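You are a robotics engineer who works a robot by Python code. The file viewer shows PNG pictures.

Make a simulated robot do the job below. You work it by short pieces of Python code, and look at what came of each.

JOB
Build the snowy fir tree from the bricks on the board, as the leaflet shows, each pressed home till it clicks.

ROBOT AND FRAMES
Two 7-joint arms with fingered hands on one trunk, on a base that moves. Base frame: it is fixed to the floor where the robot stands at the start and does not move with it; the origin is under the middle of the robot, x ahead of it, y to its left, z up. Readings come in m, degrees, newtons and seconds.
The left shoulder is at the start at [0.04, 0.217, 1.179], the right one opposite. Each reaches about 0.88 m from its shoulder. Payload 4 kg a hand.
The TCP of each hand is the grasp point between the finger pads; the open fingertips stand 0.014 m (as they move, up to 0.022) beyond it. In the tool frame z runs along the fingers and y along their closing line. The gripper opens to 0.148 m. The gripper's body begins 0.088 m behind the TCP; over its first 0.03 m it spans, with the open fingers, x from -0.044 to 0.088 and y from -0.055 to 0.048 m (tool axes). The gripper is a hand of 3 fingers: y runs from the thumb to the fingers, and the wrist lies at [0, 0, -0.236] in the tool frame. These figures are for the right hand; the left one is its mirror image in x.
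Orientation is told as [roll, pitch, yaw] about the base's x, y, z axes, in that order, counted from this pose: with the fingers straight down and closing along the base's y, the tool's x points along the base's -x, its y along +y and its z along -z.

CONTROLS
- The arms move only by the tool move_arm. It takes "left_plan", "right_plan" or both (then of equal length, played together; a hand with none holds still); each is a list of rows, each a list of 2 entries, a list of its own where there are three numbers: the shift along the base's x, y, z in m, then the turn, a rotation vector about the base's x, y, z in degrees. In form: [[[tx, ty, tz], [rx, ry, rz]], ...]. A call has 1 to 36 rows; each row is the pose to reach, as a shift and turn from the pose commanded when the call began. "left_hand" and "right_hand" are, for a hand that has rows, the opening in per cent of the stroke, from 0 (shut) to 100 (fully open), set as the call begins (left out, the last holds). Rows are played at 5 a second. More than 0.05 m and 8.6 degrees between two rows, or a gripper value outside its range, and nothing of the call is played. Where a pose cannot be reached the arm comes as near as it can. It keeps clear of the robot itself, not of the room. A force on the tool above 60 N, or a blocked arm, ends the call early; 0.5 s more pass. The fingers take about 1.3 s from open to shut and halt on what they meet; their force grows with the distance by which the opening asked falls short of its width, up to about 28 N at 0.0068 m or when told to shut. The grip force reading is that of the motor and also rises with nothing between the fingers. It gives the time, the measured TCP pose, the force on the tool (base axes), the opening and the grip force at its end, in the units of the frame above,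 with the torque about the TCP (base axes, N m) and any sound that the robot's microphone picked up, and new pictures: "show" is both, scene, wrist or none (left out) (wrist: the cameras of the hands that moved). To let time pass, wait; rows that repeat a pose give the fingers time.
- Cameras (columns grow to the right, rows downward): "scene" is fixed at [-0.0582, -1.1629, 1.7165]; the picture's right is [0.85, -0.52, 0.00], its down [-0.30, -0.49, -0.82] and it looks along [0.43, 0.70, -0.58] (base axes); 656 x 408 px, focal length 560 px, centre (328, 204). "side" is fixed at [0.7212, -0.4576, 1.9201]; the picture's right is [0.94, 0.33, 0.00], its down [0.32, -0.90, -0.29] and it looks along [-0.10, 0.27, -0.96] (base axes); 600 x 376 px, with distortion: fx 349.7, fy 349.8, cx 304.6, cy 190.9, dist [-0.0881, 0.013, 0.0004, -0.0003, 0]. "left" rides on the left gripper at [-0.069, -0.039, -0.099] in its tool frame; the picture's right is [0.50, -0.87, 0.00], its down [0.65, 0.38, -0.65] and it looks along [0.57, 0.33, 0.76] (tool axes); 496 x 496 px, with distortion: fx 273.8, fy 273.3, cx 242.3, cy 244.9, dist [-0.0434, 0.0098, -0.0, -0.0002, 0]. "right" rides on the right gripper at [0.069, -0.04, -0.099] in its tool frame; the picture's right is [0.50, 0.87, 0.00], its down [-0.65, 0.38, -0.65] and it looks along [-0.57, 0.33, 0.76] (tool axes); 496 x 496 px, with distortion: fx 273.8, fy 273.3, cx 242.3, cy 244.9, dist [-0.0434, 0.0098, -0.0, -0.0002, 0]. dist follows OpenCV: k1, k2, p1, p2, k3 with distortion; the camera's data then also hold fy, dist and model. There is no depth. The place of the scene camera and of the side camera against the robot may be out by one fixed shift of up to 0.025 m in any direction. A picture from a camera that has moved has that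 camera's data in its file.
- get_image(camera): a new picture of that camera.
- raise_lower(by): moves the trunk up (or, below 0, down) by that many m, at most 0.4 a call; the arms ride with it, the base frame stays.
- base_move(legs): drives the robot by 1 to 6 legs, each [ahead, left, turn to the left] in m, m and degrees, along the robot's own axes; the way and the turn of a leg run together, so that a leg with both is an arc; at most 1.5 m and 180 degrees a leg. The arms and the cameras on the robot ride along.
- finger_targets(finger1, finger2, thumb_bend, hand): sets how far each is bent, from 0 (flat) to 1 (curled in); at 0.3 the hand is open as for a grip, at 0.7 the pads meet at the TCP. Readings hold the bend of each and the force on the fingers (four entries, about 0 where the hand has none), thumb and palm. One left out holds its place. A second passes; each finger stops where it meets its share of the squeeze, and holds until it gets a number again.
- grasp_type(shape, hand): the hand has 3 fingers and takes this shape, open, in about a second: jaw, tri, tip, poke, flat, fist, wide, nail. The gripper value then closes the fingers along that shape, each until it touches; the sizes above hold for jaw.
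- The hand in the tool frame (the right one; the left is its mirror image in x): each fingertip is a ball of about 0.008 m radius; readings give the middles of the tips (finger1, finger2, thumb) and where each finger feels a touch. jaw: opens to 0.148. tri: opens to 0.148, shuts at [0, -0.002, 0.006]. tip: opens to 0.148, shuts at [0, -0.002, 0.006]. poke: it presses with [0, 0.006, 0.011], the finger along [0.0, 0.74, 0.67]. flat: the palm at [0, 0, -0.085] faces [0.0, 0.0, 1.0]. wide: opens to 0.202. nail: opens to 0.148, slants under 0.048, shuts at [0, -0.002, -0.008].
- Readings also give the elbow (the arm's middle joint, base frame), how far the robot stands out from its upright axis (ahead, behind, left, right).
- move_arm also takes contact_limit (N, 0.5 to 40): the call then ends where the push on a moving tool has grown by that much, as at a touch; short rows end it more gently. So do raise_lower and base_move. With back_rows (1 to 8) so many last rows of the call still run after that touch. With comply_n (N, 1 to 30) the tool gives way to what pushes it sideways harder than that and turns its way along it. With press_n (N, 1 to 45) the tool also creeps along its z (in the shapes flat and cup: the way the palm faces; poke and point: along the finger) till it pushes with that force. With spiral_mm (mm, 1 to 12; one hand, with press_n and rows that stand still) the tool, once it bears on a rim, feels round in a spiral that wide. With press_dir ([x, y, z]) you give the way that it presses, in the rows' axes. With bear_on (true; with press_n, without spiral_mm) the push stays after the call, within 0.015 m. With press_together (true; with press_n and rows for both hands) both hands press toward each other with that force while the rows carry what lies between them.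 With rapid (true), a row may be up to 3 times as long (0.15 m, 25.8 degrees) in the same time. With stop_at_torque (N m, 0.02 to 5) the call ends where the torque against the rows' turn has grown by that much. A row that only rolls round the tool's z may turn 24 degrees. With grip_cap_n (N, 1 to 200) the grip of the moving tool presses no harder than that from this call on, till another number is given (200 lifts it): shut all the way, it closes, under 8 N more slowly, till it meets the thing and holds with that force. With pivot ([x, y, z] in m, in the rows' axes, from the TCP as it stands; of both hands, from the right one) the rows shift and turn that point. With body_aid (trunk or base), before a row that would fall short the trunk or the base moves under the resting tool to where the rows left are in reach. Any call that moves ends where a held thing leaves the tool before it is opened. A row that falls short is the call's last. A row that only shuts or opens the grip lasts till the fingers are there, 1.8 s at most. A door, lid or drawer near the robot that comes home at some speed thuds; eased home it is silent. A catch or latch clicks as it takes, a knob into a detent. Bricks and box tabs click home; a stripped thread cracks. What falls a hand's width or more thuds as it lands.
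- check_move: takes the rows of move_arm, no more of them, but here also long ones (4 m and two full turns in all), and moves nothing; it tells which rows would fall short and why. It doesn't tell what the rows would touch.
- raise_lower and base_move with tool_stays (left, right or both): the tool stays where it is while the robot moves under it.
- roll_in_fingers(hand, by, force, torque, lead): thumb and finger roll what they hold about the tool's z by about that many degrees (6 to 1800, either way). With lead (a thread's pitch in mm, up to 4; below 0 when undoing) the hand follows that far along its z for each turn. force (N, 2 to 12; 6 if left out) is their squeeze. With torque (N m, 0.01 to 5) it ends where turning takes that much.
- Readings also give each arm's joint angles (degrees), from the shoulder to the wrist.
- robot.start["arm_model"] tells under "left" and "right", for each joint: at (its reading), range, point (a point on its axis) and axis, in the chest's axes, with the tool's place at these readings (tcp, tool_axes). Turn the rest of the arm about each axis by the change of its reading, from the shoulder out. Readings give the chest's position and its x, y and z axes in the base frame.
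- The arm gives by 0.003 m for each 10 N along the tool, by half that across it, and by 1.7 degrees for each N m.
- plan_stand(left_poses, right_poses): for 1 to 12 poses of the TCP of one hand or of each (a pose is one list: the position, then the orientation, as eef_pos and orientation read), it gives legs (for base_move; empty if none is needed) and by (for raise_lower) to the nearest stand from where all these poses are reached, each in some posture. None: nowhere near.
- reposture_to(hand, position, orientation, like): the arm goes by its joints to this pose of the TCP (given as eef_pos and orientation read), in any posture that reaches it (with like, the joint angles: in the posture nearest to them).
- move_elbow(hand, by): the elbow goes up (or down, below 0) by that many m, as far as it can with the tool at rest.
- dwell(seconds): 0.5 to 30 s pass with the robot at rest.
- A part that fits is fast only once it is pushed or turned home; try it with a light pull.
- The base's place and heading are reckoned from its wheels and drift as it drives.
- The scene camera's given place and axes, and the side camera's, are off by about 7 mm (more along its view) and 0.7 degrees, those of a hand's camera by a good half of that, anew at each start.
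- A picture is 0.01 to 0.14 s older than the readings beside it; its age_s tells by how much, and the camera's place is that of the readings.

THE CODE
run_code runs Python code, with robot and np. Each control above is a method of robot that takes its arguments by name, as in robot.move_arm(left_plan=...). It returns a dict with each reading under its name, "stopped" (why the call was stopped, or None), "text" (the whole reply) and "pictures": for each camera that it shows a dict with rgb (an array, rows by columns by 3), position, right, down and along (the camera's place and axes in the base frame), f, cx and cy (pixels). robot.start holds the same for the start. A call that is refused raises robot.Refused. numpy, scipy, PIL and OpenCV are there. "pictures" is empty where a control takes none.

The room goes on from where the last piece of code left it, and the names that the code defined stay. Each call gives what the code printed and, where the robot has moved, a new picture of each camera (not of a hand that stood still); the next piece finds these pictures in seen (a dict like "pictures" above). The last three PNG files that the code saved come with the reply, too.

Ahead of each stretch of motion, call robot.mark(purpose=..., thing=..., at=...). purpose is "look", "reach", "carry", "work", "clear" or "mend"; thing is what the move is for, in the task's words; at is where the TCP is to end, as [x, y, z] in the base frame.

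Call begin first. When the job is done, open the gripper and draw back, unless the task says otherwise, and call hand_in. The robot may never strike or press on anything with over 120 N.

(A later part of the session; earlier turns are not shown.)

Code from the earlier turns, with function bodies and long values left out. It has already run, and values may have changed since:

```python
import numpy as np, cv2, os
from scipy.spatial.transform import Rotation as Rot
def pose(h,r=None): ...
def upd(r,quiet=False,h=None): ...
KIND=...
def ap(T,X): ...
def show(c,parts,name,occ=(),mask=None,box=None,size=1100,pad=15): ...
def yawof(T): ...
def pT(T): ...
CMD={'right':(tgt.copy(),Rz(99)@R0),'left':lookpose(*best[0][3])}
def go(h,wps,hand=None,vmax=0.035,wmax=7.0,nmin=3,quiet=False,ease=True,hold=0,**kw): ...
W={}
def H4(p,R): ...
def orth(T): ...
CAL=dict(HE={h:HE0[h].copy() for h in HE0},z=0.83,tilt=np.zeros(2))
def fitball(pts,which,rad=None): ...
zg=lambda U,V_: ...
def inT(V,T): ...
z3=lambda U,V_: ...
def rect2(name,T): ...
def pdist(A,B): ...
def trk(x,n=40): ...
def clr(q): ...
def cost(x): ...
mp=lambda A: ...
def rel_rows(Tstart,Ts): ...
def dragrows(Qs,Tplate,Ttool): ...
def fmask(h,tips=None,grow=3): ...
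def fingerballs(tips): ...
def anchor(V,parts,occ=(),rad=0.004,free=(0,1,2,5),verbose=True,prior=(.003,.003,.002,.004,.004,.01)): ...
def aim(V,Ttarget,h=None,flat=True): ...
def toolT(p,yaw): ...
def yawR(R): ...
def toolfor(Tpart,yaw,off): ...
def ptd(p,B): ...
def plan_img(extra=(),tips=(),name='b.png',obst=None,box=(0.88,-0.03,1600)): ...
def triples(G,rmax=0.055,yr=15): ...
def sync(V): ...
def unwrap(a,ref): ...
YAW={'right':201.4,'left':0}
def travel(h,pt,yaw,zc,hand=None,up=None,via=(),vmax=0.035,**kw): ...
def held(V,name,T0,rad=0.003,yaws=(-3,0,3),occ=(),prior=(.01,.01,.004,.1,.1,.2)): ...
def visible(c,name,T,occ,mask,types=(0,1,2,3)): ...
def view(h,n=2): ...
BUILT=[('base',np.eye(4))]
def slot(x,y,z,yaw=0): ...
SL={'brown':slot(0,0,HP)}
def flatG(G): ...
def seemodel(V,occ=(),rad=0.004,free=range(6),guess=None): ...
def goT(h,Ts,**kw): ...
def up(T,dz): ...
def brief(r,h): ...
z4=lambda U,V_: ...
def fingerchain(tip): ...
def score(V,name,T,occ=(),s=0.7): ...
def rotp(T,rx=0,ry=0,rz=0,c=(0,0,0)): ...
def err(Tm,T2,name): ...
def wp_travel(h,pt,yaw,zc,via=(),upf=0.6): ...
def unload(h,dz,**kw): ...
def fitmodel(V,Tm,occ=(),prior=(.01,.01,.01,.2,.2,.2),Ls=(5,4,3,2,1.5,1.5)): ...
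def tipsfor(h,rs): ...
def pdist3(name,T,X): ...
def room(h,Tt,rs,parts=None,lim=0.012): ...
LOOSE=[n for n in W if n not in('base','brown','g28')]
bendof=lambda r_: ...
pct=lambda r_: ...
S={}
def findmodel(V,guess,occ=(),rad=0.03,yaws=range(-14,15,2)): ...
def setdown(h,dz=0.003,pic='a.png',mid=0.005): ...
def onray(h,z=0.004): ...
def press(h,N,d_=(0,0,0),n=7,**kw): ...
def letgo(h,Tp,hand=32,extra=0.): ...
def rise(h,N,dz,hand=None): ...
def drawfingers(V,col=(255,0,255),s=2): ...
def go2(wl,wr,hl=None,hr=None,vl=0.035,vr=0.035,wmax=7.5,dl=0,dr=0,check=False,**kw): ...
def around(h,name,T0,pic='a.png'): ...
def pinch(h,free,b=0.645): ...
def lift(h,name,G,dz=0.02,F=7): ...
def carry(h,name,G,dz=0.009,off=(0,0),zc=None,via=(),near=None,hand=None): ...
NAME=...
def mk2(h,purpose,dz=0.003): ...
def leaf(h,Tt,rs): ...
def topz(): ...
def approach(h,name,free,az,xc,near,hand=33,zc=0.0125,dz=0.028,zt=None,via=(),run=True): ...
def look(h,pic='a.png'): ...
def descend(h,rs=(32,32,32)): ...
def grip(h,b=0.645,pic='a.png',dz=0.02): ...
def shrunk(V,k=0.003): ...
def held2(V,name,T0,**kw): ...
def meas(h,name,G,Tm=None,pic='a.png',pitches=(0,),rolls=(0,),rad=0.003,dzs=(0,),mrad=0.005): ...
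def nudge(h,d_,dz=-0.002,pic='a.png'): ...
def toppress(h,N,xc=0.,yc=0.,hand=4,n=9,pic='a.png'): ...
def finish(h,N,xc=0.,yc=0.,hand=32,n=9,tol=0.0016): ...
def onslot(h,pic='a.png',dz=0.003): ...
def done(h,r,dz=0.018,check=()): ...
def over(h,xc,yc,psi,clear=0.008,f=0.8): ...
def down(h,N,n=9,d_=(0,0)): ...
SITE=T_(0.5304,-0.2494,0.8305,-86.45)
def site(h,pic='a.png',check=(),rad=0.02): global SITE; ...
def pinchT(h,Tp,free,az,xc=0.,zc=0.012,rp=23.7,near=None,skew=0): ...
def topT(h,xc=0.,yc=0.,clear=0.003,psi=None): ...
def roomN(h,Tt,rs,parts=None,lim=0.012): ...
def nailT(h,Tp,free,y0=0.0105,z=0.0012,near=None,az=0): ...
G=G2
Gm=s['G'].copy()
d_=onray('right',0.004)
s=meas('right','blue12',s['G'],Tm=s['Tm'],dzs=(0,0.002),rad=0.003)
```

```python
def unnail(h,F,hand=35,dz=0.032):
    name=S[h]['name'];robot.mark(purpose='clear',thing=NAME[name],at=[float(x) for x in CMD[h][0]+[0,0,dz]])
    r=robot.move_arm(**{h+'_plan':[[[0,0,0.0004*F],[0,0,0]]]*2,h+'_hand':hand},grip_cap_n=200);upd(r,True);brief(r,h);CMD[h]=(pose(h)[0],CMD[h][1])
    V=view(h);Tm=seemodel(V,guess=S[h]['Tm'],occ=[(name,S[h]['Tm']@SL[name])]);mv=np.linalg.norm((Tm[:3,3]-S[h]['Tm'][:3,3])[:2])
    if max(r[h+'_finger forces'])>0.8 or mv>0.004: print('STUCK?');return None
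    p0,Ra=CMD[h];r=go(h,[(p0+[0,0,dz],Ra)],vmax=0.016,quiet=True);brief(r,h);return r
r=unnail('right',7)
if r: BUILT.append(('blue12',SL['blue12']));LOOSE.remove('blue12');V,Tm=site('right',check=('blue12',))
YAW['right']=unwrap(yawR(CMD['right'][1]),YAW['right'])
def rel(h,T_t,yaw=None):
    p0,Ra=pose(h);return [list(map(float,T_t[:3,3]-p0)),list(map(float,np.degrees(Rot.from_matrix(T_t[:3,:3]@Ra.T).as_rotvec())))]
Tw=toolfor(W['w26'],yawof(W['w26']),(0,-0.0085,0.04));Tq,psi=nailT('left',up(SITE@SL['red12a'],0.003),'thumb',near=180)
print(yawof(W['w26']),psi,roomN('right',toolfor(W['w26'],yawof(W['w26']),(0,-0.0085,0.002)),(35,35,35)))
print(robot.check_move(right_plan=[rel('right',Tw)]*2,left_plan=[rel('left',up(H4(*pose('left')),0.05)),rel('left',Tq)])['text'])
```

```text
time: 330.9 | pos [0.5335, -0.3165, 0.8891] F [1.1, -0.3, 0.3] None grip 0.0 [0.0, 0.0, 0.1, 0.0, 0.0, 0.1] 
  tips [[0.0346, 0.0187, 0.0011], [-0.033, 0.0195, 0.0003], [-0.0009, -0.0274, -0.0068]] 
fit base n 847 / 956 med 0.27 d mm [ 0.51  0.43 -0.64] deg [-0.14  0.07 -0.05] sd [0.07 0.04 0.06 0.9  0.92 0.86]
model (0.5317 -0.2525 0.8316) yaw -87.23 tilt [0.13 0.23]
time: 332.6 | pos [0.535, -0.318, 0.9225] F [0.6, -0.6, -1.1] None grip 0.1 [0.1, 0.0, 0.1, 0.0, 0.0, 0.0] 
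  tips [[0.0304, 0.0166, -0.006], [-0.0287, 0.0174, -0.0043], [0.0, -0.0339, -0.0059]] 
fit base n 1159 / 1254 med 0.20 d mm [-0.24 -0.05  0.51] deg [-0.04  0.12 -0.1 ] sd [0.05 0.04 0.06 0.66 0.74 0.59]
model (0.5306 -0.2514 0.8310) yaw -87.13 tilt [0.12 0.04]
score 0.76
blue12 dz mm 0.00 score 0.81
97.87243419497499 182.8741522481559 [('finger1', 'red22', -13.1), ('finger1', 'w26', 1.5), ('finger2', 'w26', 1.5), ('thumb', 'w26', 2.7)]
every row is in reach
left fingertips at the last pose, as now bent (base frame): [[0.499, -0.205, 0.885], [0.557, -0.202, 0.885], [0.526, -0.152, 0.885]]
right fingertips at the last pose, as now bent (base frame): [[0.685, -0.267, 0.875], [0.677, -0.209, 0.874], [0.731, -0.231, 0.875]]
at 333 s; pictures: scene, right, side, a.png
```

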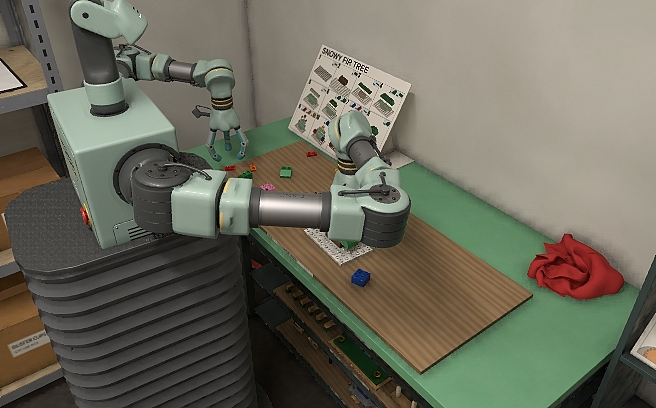

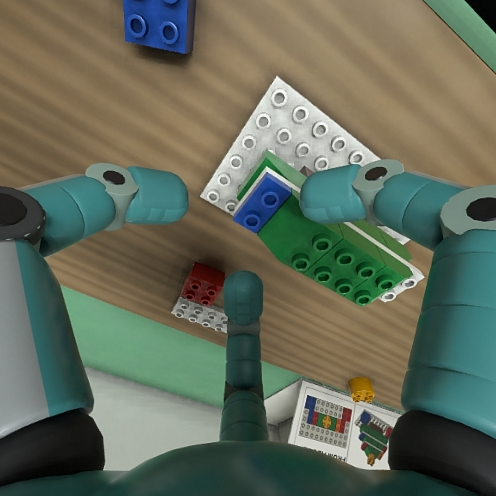

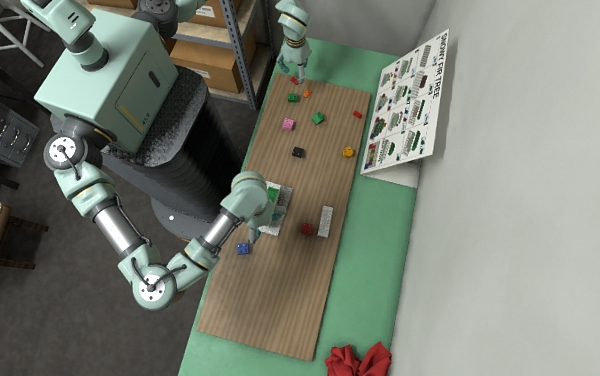

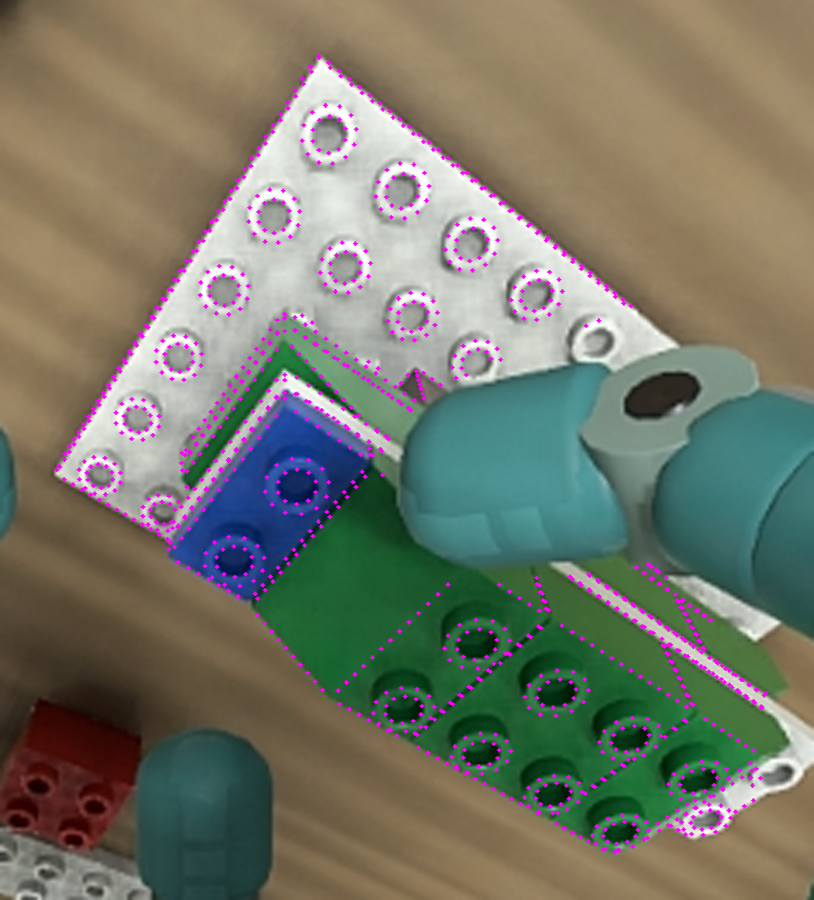

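```python
Tw,psiw=nailT('right',W['w26'],'finger1',y0=-0.0085,z=0.002,az=90,near=30);print(psiw,roomN('right',Tw,(35,35,35)))
Tw=up(Tw,0.036)
print(robot.check_move(right_plan=[rel('right',Tw)]*2,left_plan=[rel('left',up(H4(*pose('left')),0.05)),rel('left',Tq)])['text'])
VL=view('left');sync(VL);S['leftg']=dict(name='red12a',free='thumb');T=look('left',pic=None);W['red12a']=T
Tq,psi=nailT('left',T,'thumb',y0=0.0112,near=160)
robot.mark(purpose='reach',thing='red 1x2 plate',at=[float(x) for x in Tq[:3,3]])
r=robot.grasp_type(shape='nail',hand='left');upd(r,True)
wr=wp_travel('right',Tw[:3,3],psiw,0.927)
r=go2([(Tq[:3,3]+[0,0,0.033],Tq[:3,:3])],wr,hl=28,hr=37,vl=0.005,dl=6);YAW['left']=psi;YAW['right']=psiw
T=look('left')
```

```text
37.87243419497497 [('finger1', 'red22', 9.3), ('finger1', 'w26', 2.7), ('finger2', 'w26', 1.5), ('thumb', 'w26', 1.5)]
every row is in reach
left fingertips at the last pose, as now bent (base frame): [[0.499, -0.205, 0.885], [0.557, -0.202, 0.885], [0.526, -0.152, 0.885]]
right fingertips at the last pose, as now bent (base frame): [[0.68, -0.238, 0.873], [0.727, -0.202, 0.872], [0.735, -0.26, 0.873]]
fit red12a n 94 / 113 med 0.13 d mm [0.01 0.3  0.  ] deg [0.   0.   0.95] sd [0.07 0.06 6.16]
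fit red12a n 94 / 113 med 0.12 d mm [-0.11  0.56  0.81] deg [0.   0.   0.06] sd [0.21 0.35 0.67 6.29]
(0.4411 0.2109 0.8303) yaw 69.74 tilt [-0.08  0.08] (0.0003 0.0113 0.0544) yaw -90.84 tilt [-0.02  0.02] score 0.72
time: 337.2 | pos [0.4476, 0.2206, 0.8637] F [0.6, 0.0, 0.0] None grip 0.0 [0.1, 0.0, 0.0, 0.0, 0.0, 0.0] 
  tips [[-0.0243, 0.0135, -0.0075], [0.0252, 0.0139, -0.0076], [-0.0001, -0.0295, -0.0074]] 
time: 337.2 | pos [0.7155, -0.2348, 0.867] F [-0.2, -0.6, -0.2] None grip 0.0 [0.0, 0.1, 0.1, 0.1, 0.0, 0.1] 
  tips [[0.0312, 0.0181, -0.0037], [-0.0305, 0.0177, -0.0046], [0.0013, -0.0361, -0.0038]] 
fit red12a n 97 / 113 med 0.23 d mm [-0.22  0.22  0.  ] deg [ 0.    0.   -0.03] sd [0.07 0.06 6.56]
fit red12a n 96 / 113 med 0.14 d mm [ 0.85 -0.73 -1.7 ] deg [0.   0.   0.02] sd [0.19 0.31 0.53 5.93]
(0.4414 0.2117 0.8286) yaw 69.74 tilt [-0.08  0.08] (-0.0000 0.0108 0.0339) yaw -89.88 tilt [-0.17  0.14] score 0.71
at 337 s; pictures: scene, right, left, side, a.png
```

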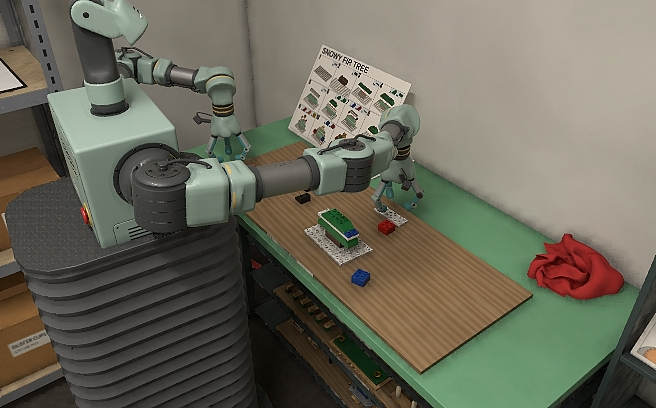

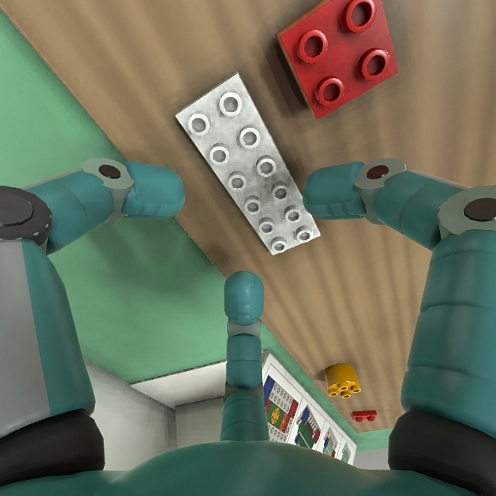

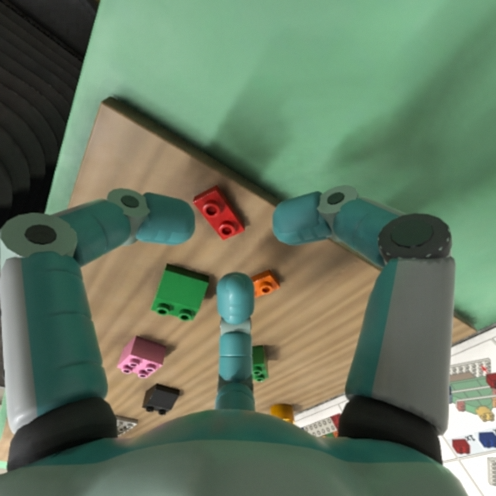

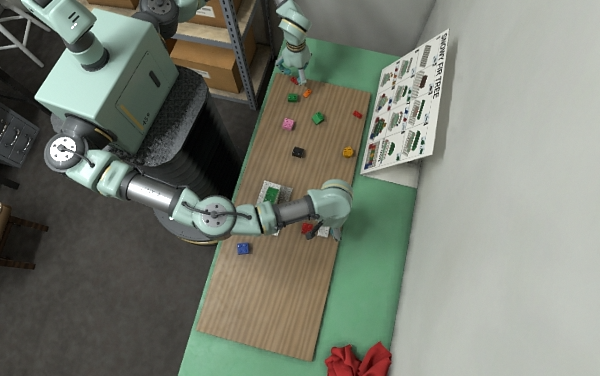

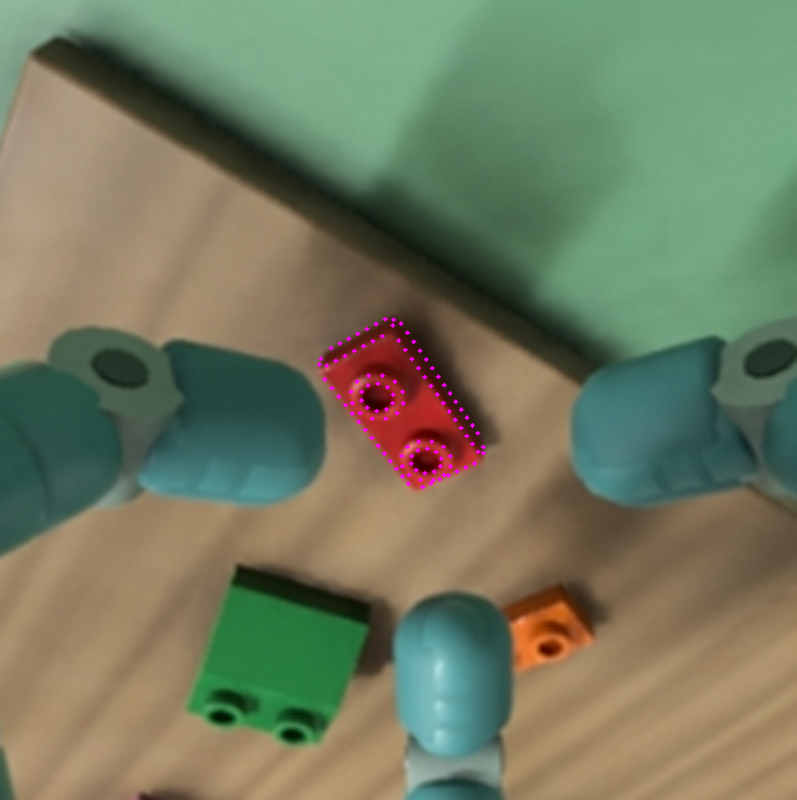

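```python
def tiltup(Tq,Tp,deg):
    """raise the free finger's side, about the part's long axis"""
    Rm=Rot.from_rotvec(-Tp[:3,1]*np.radians(deg)).as_matrix();c_=Tp[:3,3];return H4(c_-Rm@c_,Rm)@Tq
Tq,psi=nailT('left',T,'thumb',y0=0.0112,near=160,z=0.0025);Tq=tiltup(Tq,T,3);print(ap(Tq,tipsfor('left',(29,29,29))-[0,0,.0145]).round(4))
r=goT('left',[up(Tq,0.022),Tq],vmax=0.008,quiet=True,contact_limit=3);brief(r,'left')
VL,T=around('left','red12a',T)
```

```text
[[0.4165 0.2167 0.8394]
 [0.4637 0.1994 0.8394]
 [0.4551 0.2488 0.8417]]
time: 339.2 | pos [0.4467, 0.2193, 0.8346] F [0.0, -0.4, 1.2] None grip 0.1 [0.1, 0.0, 0.0, 0.1, 0.0, 0.0] 
  tips [[-0.0243, 0.0135, -0.0075], [0.0252, 0.0139, -0.0076], [-0.0001, -0.0295, -0.0074]] 
fit red12a n 75 / 96 med 0.14 d mm [-0.71  1.33  1.42] deg [ 0.    0.   -0.11] sd [0.24 0.33 0.48 5.36]
(0.4412 0.2107 0.8300) yaw 69.63 tilt [-0.08  0.08] (-0.0004 0.0105 0.0031) yaw -90.24 tilt [ 0.06 -3.23] 0.7
[[-3.5, 23.9, 10.3], [-4.1, -25.6, 10.5], [39.3, -0.5, 12.7]]
at 339 s; pictures: scene, left, side, a.png
```

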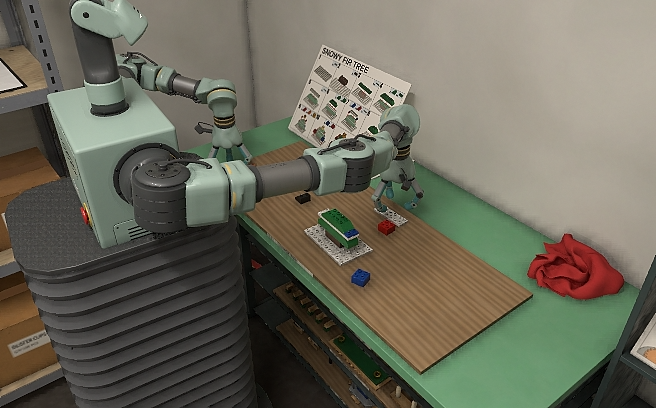

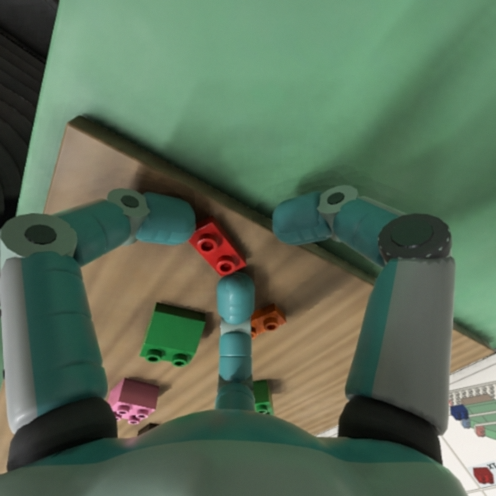

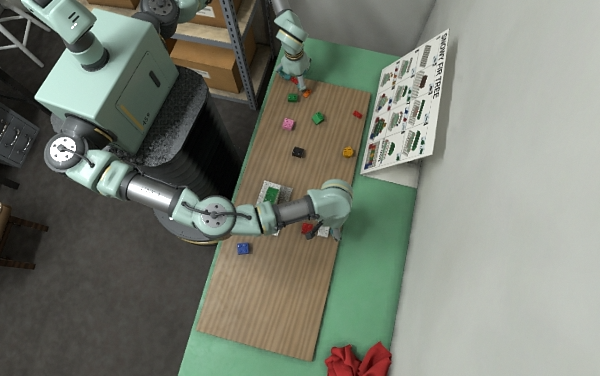

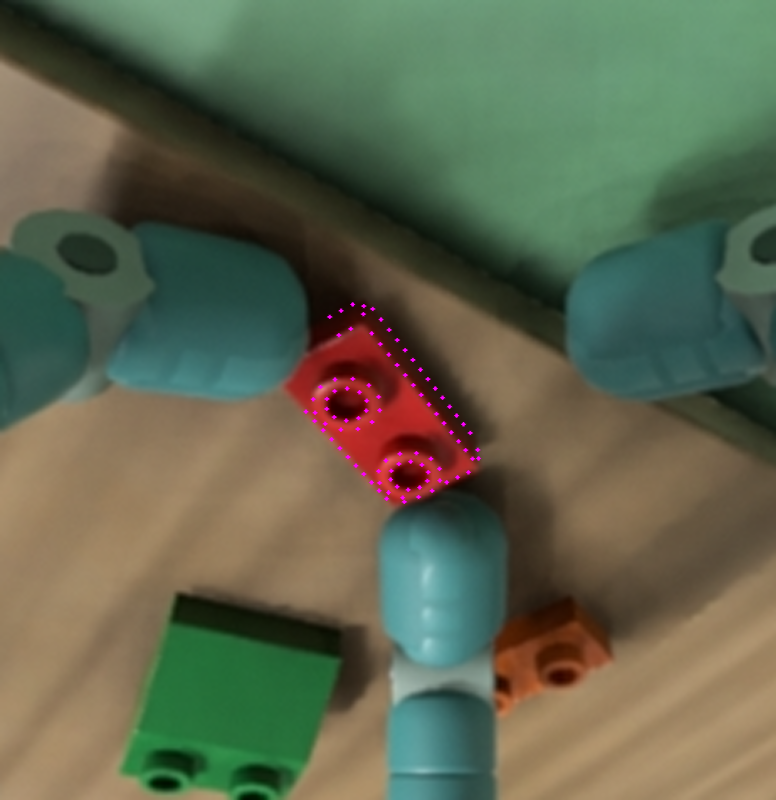

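```python
def nailgrip(h,name,T,first=True,n=4,dz=0.012):
    if first:
        r=robot.move_arm(**{h+'_plan':[[[0,0,-0.001],[0,0,0]]]*3},press_n=2.5,press_dir=[0,0,-1]);upd(r,True);brief(r,h)
    r=robot.move_arm(**{h+'_plan':[[[0,0,0],[0,0,0]]]*n,h+'_hand':0},press_n=2.5,press_dir=[0,0,-1],grip_cap_n=5);upd(r,True);brief(r,h)
    V=view(h);sync(V);T,G=held2(V,name,T,rad=0.007,yaws=(-8,-4,0,4,8))
    robot.mark(purpose='carry',thing=NAME[name],at=[float(x) for x in (SITE@SL[name])[:3,3]])
    r=goT(h,[up(V['Tt'],dz)],vmax=0.007,quiet=True);brief(r,h)
    V=view(h);sync(V);small=KIND[name][1]==1
    T,G=held2(V,name,V['Tt']@G,pitches=(-20,0,20) if small else (0,),rolls=(0,) if small else(-8,0,8),dzs=(0,-0.004,-dz),rad=0.006,yaws=(-5,0,5))
    show(V,[(name,T)],'a.png',mask=V['mask'],pad=60,size=900);return G
GL=nailgrip('left','red12a',T)
```

```text
time: 340.1 | pos [0.4477, 0.2186, 0.8335] F [-1.1, -1.0, 2.8] [-0.39, -0.32, 2.6] grip 0.1 [1.4, 1.2, 0.0, 0.0, 0.1, 0.0] 
  tips [[-0.0243, 0.0135, -0.0075], [0.0252, 0.0139, -0.0076], [-0.0001, -0.0295, -0.0074]] [[-0.0175, 0.0159, -0.0001], [0.0177, 0.0166, 0.0002], None]
time: 343.5 | pos [0.4469, 0.2204, 0.8316] F [-1.4, -1.2, 2.5] [-0.23, -0.54, 1.22] grip 4.7 [4.9, 4.3, 0.0, 0.0, 1.6, 0.0] 
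  tips [[-0.0219, 0.0125, -0.0087], [0.0219, 0.0124, -0.0089], [-0.0003, -0.0067, -0.0094]] [[-0.0161, 0.0134, -0.0031], [0.0162, 0.0136, -0.0026], [0.0005, 0.0001, -0.0066]]
[np.float64(0.69)]
red12a (0.4441 0.2120 0.8306) yaw 70.72 tilt [-1.56  0.18] | in tool (0.0014 0.0094 0.0016) yaw -91.23 tilt [-1.33 -2.69]
tips on part [[-3.1, 23.1, 10.7], [-3.9, -20.7, 9.9], [15.6, 1.1, 11.8]]
time: 344.7 | pos [0.4468, 0.2199, 0.8422] F [0.8, 0.0, -0.3] None grip 4.8 [3.9, 3.8, 0.0, 0.1, 1.1, 0.0] 
  tips [[-0.0219, 0.0125, -0.0087], [0.0219, 0.0124, -0.0089], [-0.0003, -0.0058, -0.009]] [[-0.0162, 0.013, -0.0029], [0.0157, 0.0123, -0.0033], [0.0005, 0.001, -0.0059]]
[np.float64(0.71), np.float64(0.71), np.float64(0.7), np.float64(0.7), np.float64(0.31)]
red12a (0.4452 0.2120 0.8405) yaw 70.29 tilt [-1.21  1.18] | in tool (0.0013 0.0095 0.0019) yaw -90.84 tilt [-1.33 -3.92]
tips on part [[-3.3, 23.0, 11.0], [-3.9, -20.8, 10.1], [14.6, 1.1, 12.0]]
at 345 s; pictures: scene, left, side, a.png
```

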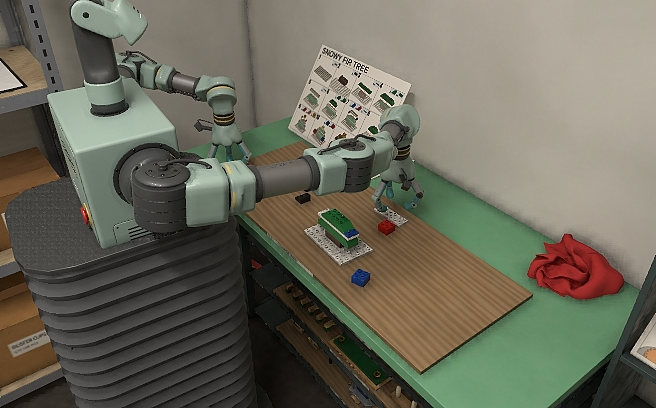

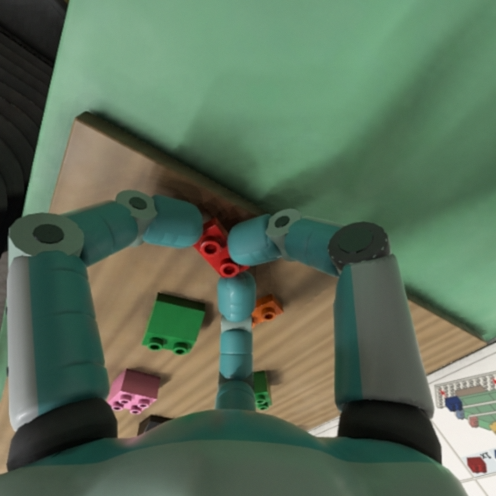

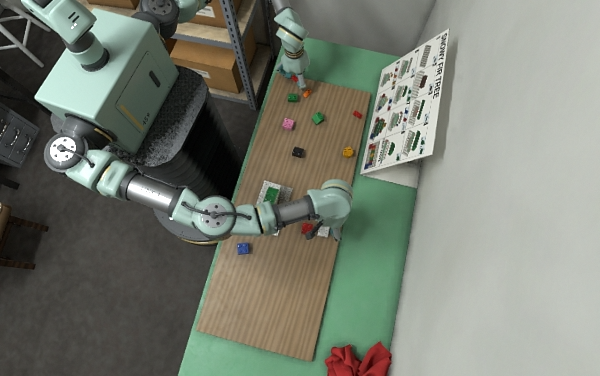

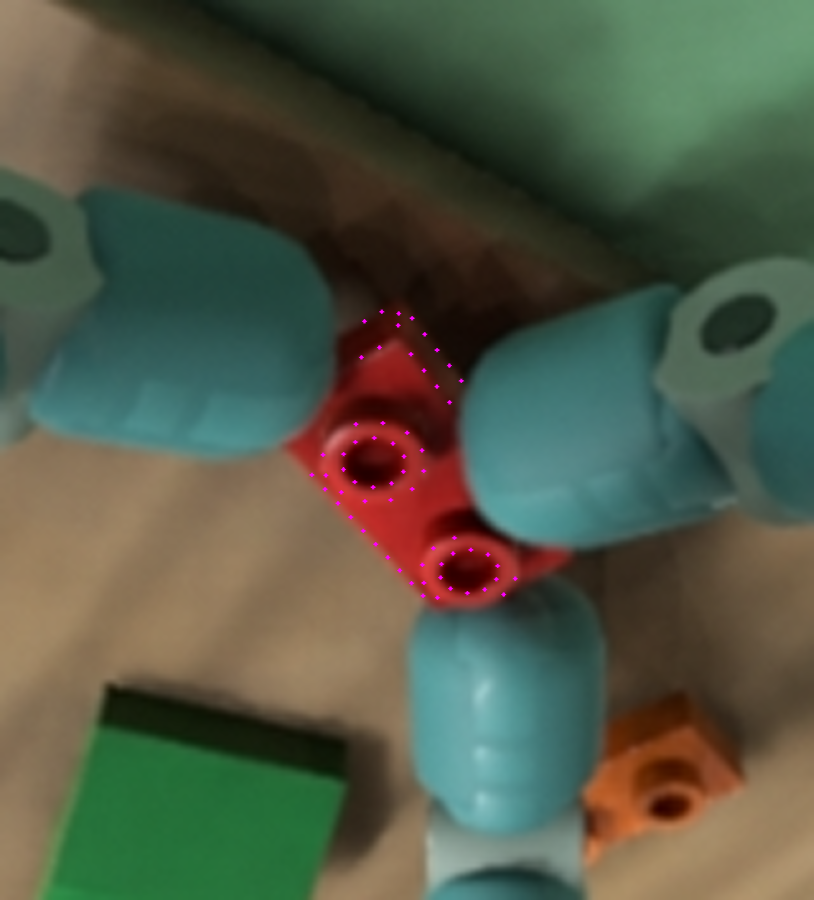

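```python
r=carry('left','red12a',GL,dz=0.009,off=(-0.005,0))
s=meas('left','red12a',GL,mrad=0.006,rad=0.003,pitches=(-10,0,10))
```

```text
17 rows, yaw 159 -> 182 zc 0.925 every row is in reach
time: 349.2 | pos [0.5232, -0.1824, 0.9005] F [0.5, -0.3, 0.0] None grip 4.7 [4.2, 4.4, 0.1, 0.1, 1.4, 0.0] 
  tips [[-0.0222, 0.0115, -0.0087], [0.0228, 0.0117, -0.0085], [-0.0003, -0.0058, -0.009]] [[-0.0156, 0.0129, -0.0019], [0.0164, 0.0134, -0.0025], [-0.0004, 0.001, -0.0031]]
fit base n 697 / 767 med 0.25 d mm [-0.82 -0.1   0.75] deg [-0.07  0.18  0.03] sd [0.08 0.06 0.11 1.42 1.33 1.12]
model (0.5289 -0.2534 0.8312) yaw -87.09 tilt [0.18 0.07]
[np.float64(0.63), np.float64(0.63), np.float64(0.63)]
red12a (0.5225 -0.1924 0.8990) yaw 92.19 tilt [2.69 7.49] | in tool (-0.0006 0.0087 0.0011) yaw -89.92 tilt [  1.55 -11.21]
tips on part [[-4.6, 21.8, 8.5], [-4.7, -23.2, 9.5], [12.3, 0.1, 12.8]]
off slot (0.0052 0.0036 0.0102) yaw -0.74 tilt [ 7.29 -2.89]
at 349 s; pictures: scene, left, side, a.png
```

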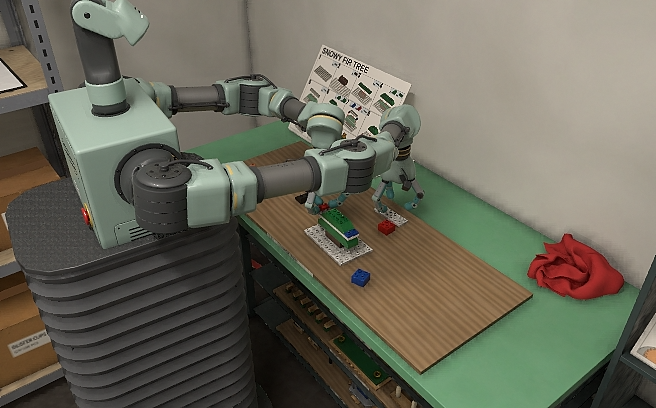

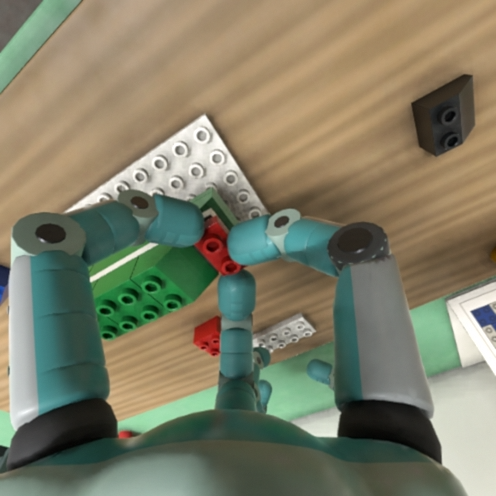

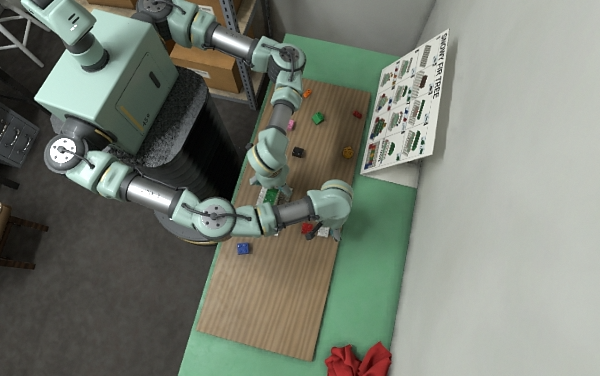

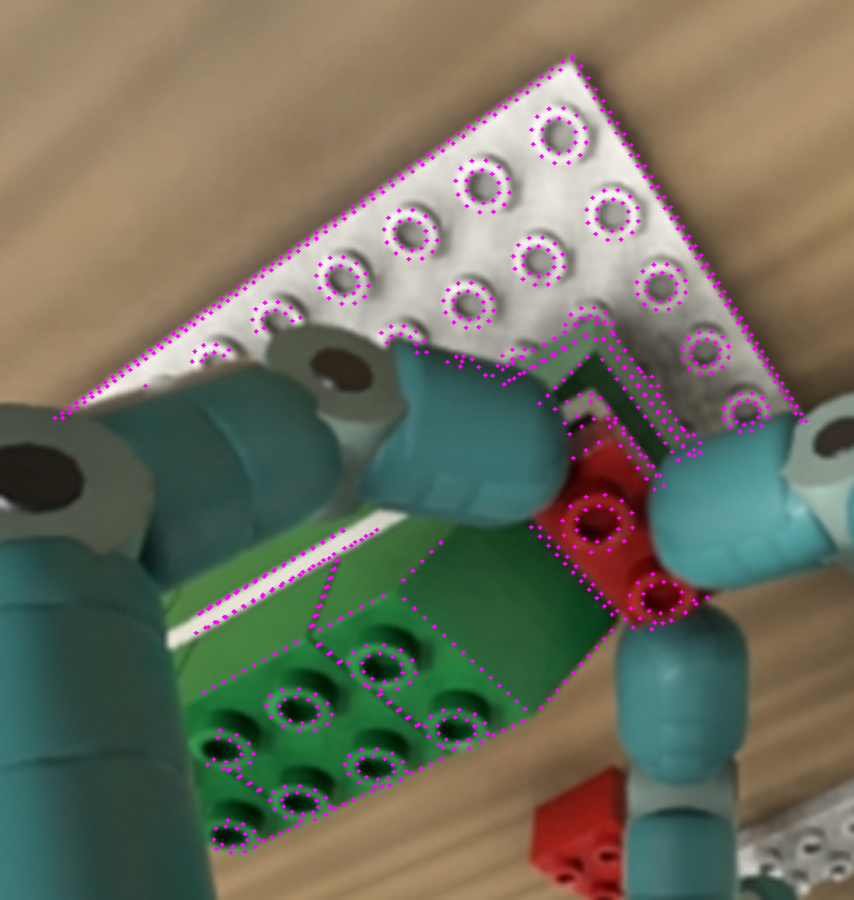

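```python
def regul(G,x0=0.,roll=0.):
    """the two-nail grip: the plate lies centred and square between the nails; keep its pitch and its place in the picture"""
    h_=S['_h'];c_=CAL['HE'][h_][:3,3];top=G[:3,3]+G[:3,2]*0.008;d_=top-c_;top=c_+d_*(x0-c_[0])/d_[0]
    ez=G[:3,2].copy();ez[0]=0;ez/=np.linalg.norm(ez);ey_=G[:3,1]-ez*(G[:3,1]@ez);ey_/=np.linalg.norm(ey_);ex_=np.cross(ey_,ez)
    return H4(top-ez*0.008,np.c_[ex_,ey_,ez])
S['_h']='left';Gm=regul(s['G'],0.0004);print(pT(Gm));s['G']=Gm
mk2('left','carry');s=setdown('left',dz=0.0022);d_=onray('left',0.0035)
```

```text
(0.0004 0.0093 0.0022) yaw -89.92 tilt [  0.   -11.21]
time: 350.9 | pos [0.5275, -0.1895, 0.8944] F [-1.3, 0.1, 3.0] None grip 4.6 [5.4, 4.8, 0.0, 0.1, 1.3, 0.0] 
  tips [[-0.0222, 0.0115, -0.0087], [0.0223, 0.0106, -0.0089], [-0.0006, -0.0064, -0.0106]] [[-0.0164, 0.0121, -0.0021], [0.0157, 0.0127, -0.0032], [-0.0007, -0.0002, -0.0036]]
fit base n 702 / 757 med 0.23 d mm [ 0.1  -0.04  0.06] deg [-0.06  0.04  0.11] sd [0.06 0.05 0.11 1.11 1.25 0.92]
model (0.5290 -0.2525 0.8313) yaw -86.98 tilt [0.22 0.13]
[np.float64(0.67)]
red12a (0.5262 -0.1966 0.8920) yaw 92.76 tilt [-0.16 -0.07] | in tool (0.0002 0.0091 0.0016) yaw -89.64 tilt [ -0.5  -10.97]
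tips on part [[-4.5, 22.3, 9.9], [-3.4, -22.2, 9.9], [12.8, 0.8, 15.0]]
off slot (-0.0002 0.0001 0.0032) yaw -0.25 tilt [-0.18  0.38]
on ray [-0.1  0.3  3.5]
at 351 s; pictures: scene, left, side, a.png
```

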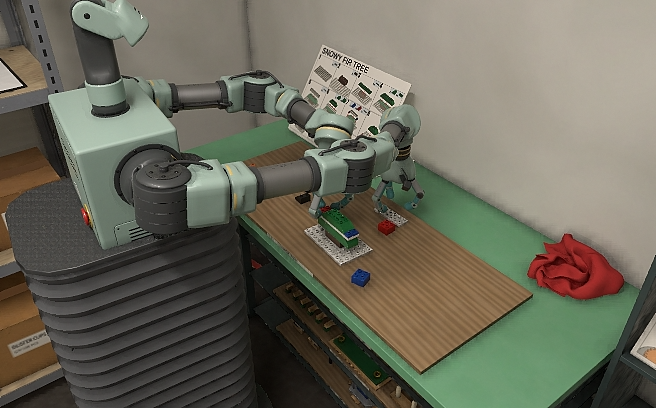

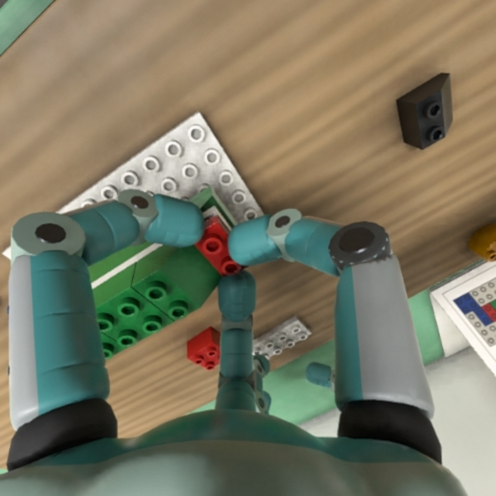

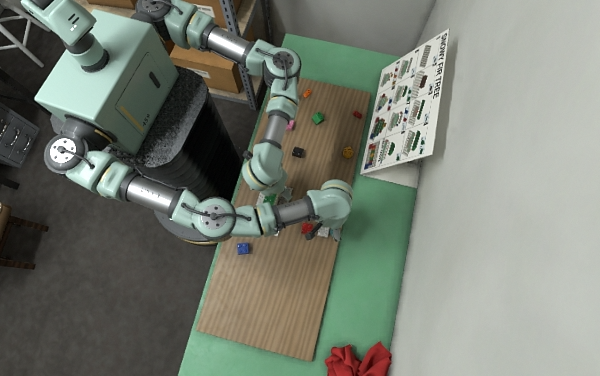

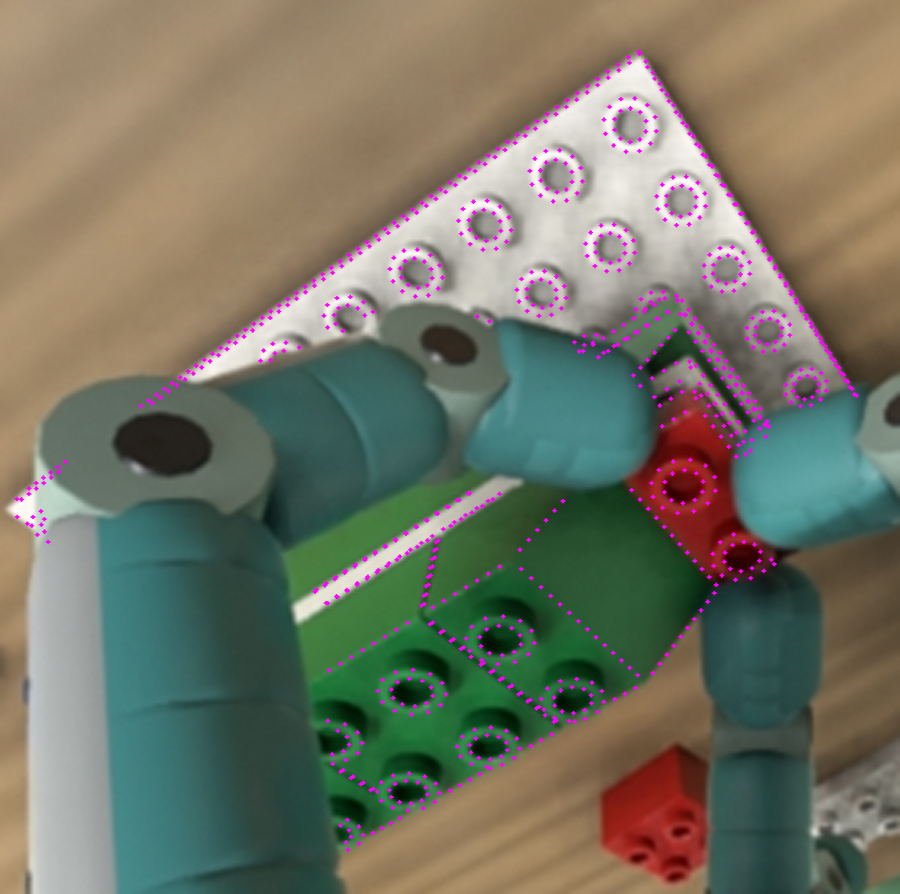

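```python
mk2('left','work',0);r=press('left',10,n=5)
s=meas('left','red12a',s['G'],Tm=s['Tm'],dzs=(0,0.002),rad=0.003);onray('left',0.0)
if 'click' in r['text']:
    r=unnail('left',r['left_force'][2])
    if r: BUILT.append(('red12a',SL['red12a']));LOOSE.remove('red12a');VL,Tm=site('left',check=('red12a',))
```

```text
time: 352.1 | heard: click | pos [0.5276, -0.1896, 0.8903] F [-1.5, 0.8, 6.5] [-0.2, 0.2, 4.92] grip 5.7 [6.6, 5.3, 0.0, 0.1, 3.5, 0.0] 
  tips [[-0.0222, 0.0115, -0.0087], [0.0223, 0.0106, -0.0089], [0.0002, -0.006, -0.0091]] [[-0.0165, 0.0116, -0.0021], [0.0165, 0.0132, -0.0018], [0.0002, -0.0001, -0.0039]]
fit base n 679 / 751 med 0.23 d mm [ 0.56 -0.54 -0.96] deg [ 0.05 -0.05 -0.1 ] sd [0.07 0.05 0.11 1.19 1.32 1.04]
model (0.5294 -0.2522 0.8304) yaw -87.08 tilt [0.17 0.08]
[np.float64(0.73), np.float64(0.73)]
red12a (0.5263 -0.1962 0.8886) yaw 92.56 tilt [-0.02  0.76] | in tool (-0.0001 0.0085 0.0011) yaw -89.50 tilt [ -0.18 -11.79]
tips on part [[-5.1, 22.0, 9.0], [-3.9, -22.5, 9.3], [12.1, -0.3, 13.0]]
off slot (0.0001 0.0004 0.0007) yaw -0.36 tilt [0.69 0.16]
on ray [-0.17 -0.08 -0.  ]
time: 353.3 | pos [0.527, -0.1869, 0.891] F [-0.3, 0.7, 0.0] None grip 0.1 [0.0, 0.0, 0.0, 0.0, 0.0, 0.0] 
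  tips [[-0.0349, 0.0188, 0.0012], [0.0338, 0.0192, 0.0009], [-0.0004, -0.0334, -0.0056]] 
fit base n 765 / 871 med 0.26 d mm [ 0.15 -0.06 -0.22] deg [ 0.03 -0.01 -0.06] sd [0.08 0.04 0.11 1.18 1.14 0.95]
model (0.5294 -0.2524 0.8301) yaw -87.14 tilt [0.16 0.05]
time: 354.7 | pos [0.5279, -0.1887, 0.9235] F [0.3, 0.1, -0.5] None grip 0.1 [0.1, 0.0, 0.0, 0.0, 0.0, 0.1] 
  tips [[-0.0289, 0.0172, -0.0059], [0.0292, 0.0164, -0.0061], [0.0005, -0.0335, -0.0053]] 
fit base n 997 / 1074 med 0.24 d mm [-0.31 -0.38  0.29] deg [0.03 0.21 0.01] sd [0.06 0.04 0.1  0.9  0.96 0.79]
model (0.5297 -0.2524 0.8308) yaw -87.11 tilt [ 0.21 -0.03]
score 0.73
red12a dz mm 0.17 score 0.59
at 355 s; pictures: scene, left, side, a.png
```

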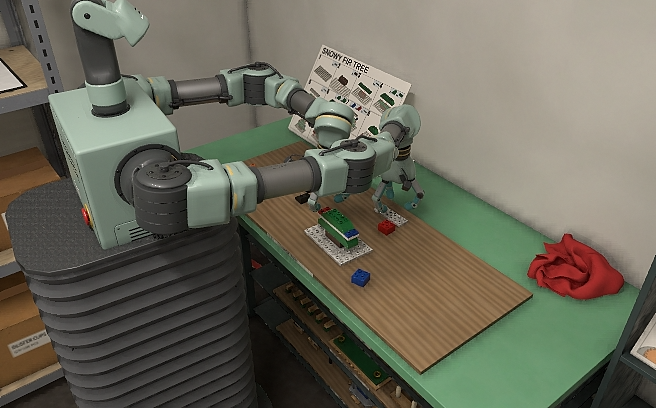

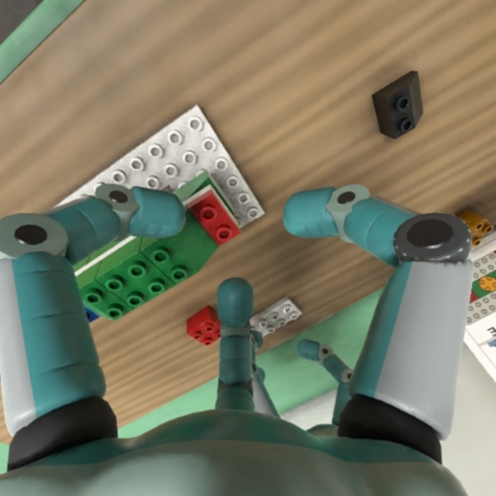

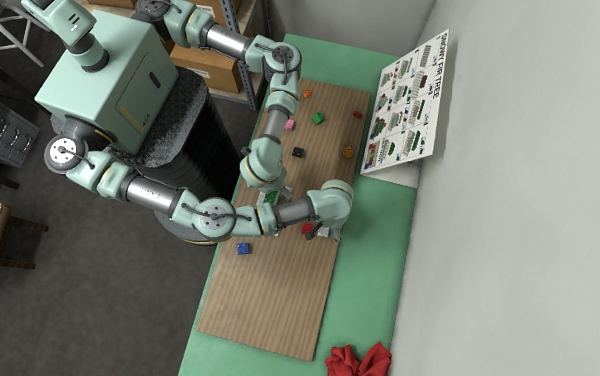

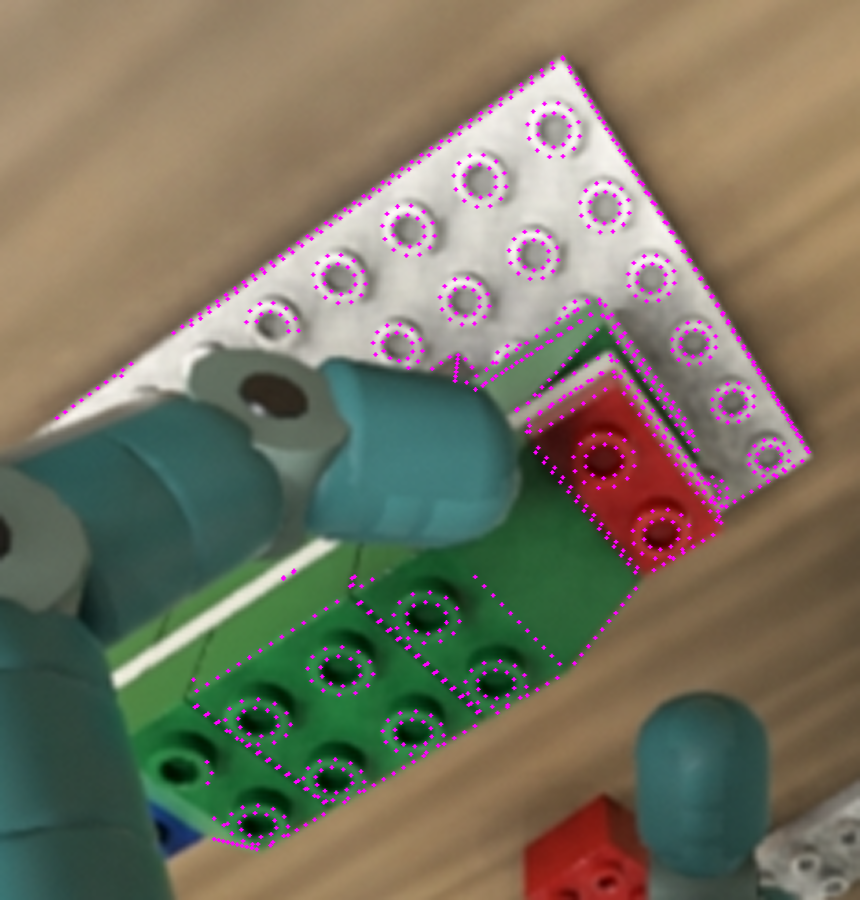

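```python
YAW['left']=unwrap(yawR(CMD['left'][1]),YAW['left'])
S['rightg']=dict(name='w26',free='finger1');T=look('right',pic=None)
Tw,psiw=nailT('right',T,'finger1',y0=-0.0082,z=0.0062,az=90,near=38)
wl=approach('left','slopeA','thumb',0,-0.003,190,dz=0.05,zt=0.93,zc=0.0128,run=False)
robot.mark(purpose='reach',thing='white 2x6 plate',at=[float(x) for x in Tw[:3,3]-[0,0,0.004]])
r=go2(wl,[(Tw[:3,3]+[0,0,0.018],Tw[:3,:3]),(Tw[:3,3],Tw[:3,:3])],vr=0.008,dr=5);YAW['left']=S['leftg']['psi']
V,T=around('right','w26',T)
```

```text
fit w26 n 399 / 414 med 0.19 d mm [-0.07 -0.27  0.  ] deg [ 0.    0.   -0.06] sd [0.02 0.03 0.83]
fit w26 n 400 / 414 med 0.19 d mm [ 0.31 -0.37 -0.1 ] deg [0. 0. 0.] sd [0.03 0.05 0.1  0.83]
(0.7061 -0.2348 0.8304) yaw 97.81 tilt [-0.08  0.08] (0.0073 0.0057 0.0363) yaw 119.93 tilt [-0.27  0.09] score 0.76
time: 358.4 | pos [0.4585, 0.1529, 0.8998] F [-0.3, -0.6, -0.5] None grip 0.0 [0.0, 0.0, 0.1, 0.0, 0.0, 0.0] 
  tips [[-0.0289, 0.0172, -0.0059], [0.0292, 0.0164, -0.0061], [0.0005, -0.0335, -0.0053]] 
time: 358.4 | pos [0.715, -0.2321, 0.8379] F [-0.3, -0.3, -0.3] None grip 0.1 [0.1, 0.0, 0.1, 0.0, 0.0, 0.0] 
  tips [[0.0312, 0.0181, -0.0037], [-0.0305, 0.0177, -0.0046], [0.0013, -0.0361, -0.0038]] 
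fit w26 n 429 / 432 med 0.18 d mm [ 0.06 -0.22  0.71] deg [0.   0.   0.09] sd [0.02 0.03 0.06 0.67]
(0.7060 -0.2345 0.8311) yaw 97.90 tilt [-0.08  0.08] (0.0083 0.0031 0.0064) yaw 119.86 tilt [ 0.32 -0.17] 0.77
[[1.7, 27.3, 10.2], [32.0, -26.5, 10.7], [-30.5, -25.7, 10.3]]
at 358 s; pictures: scene, right, left, side, a.png
```

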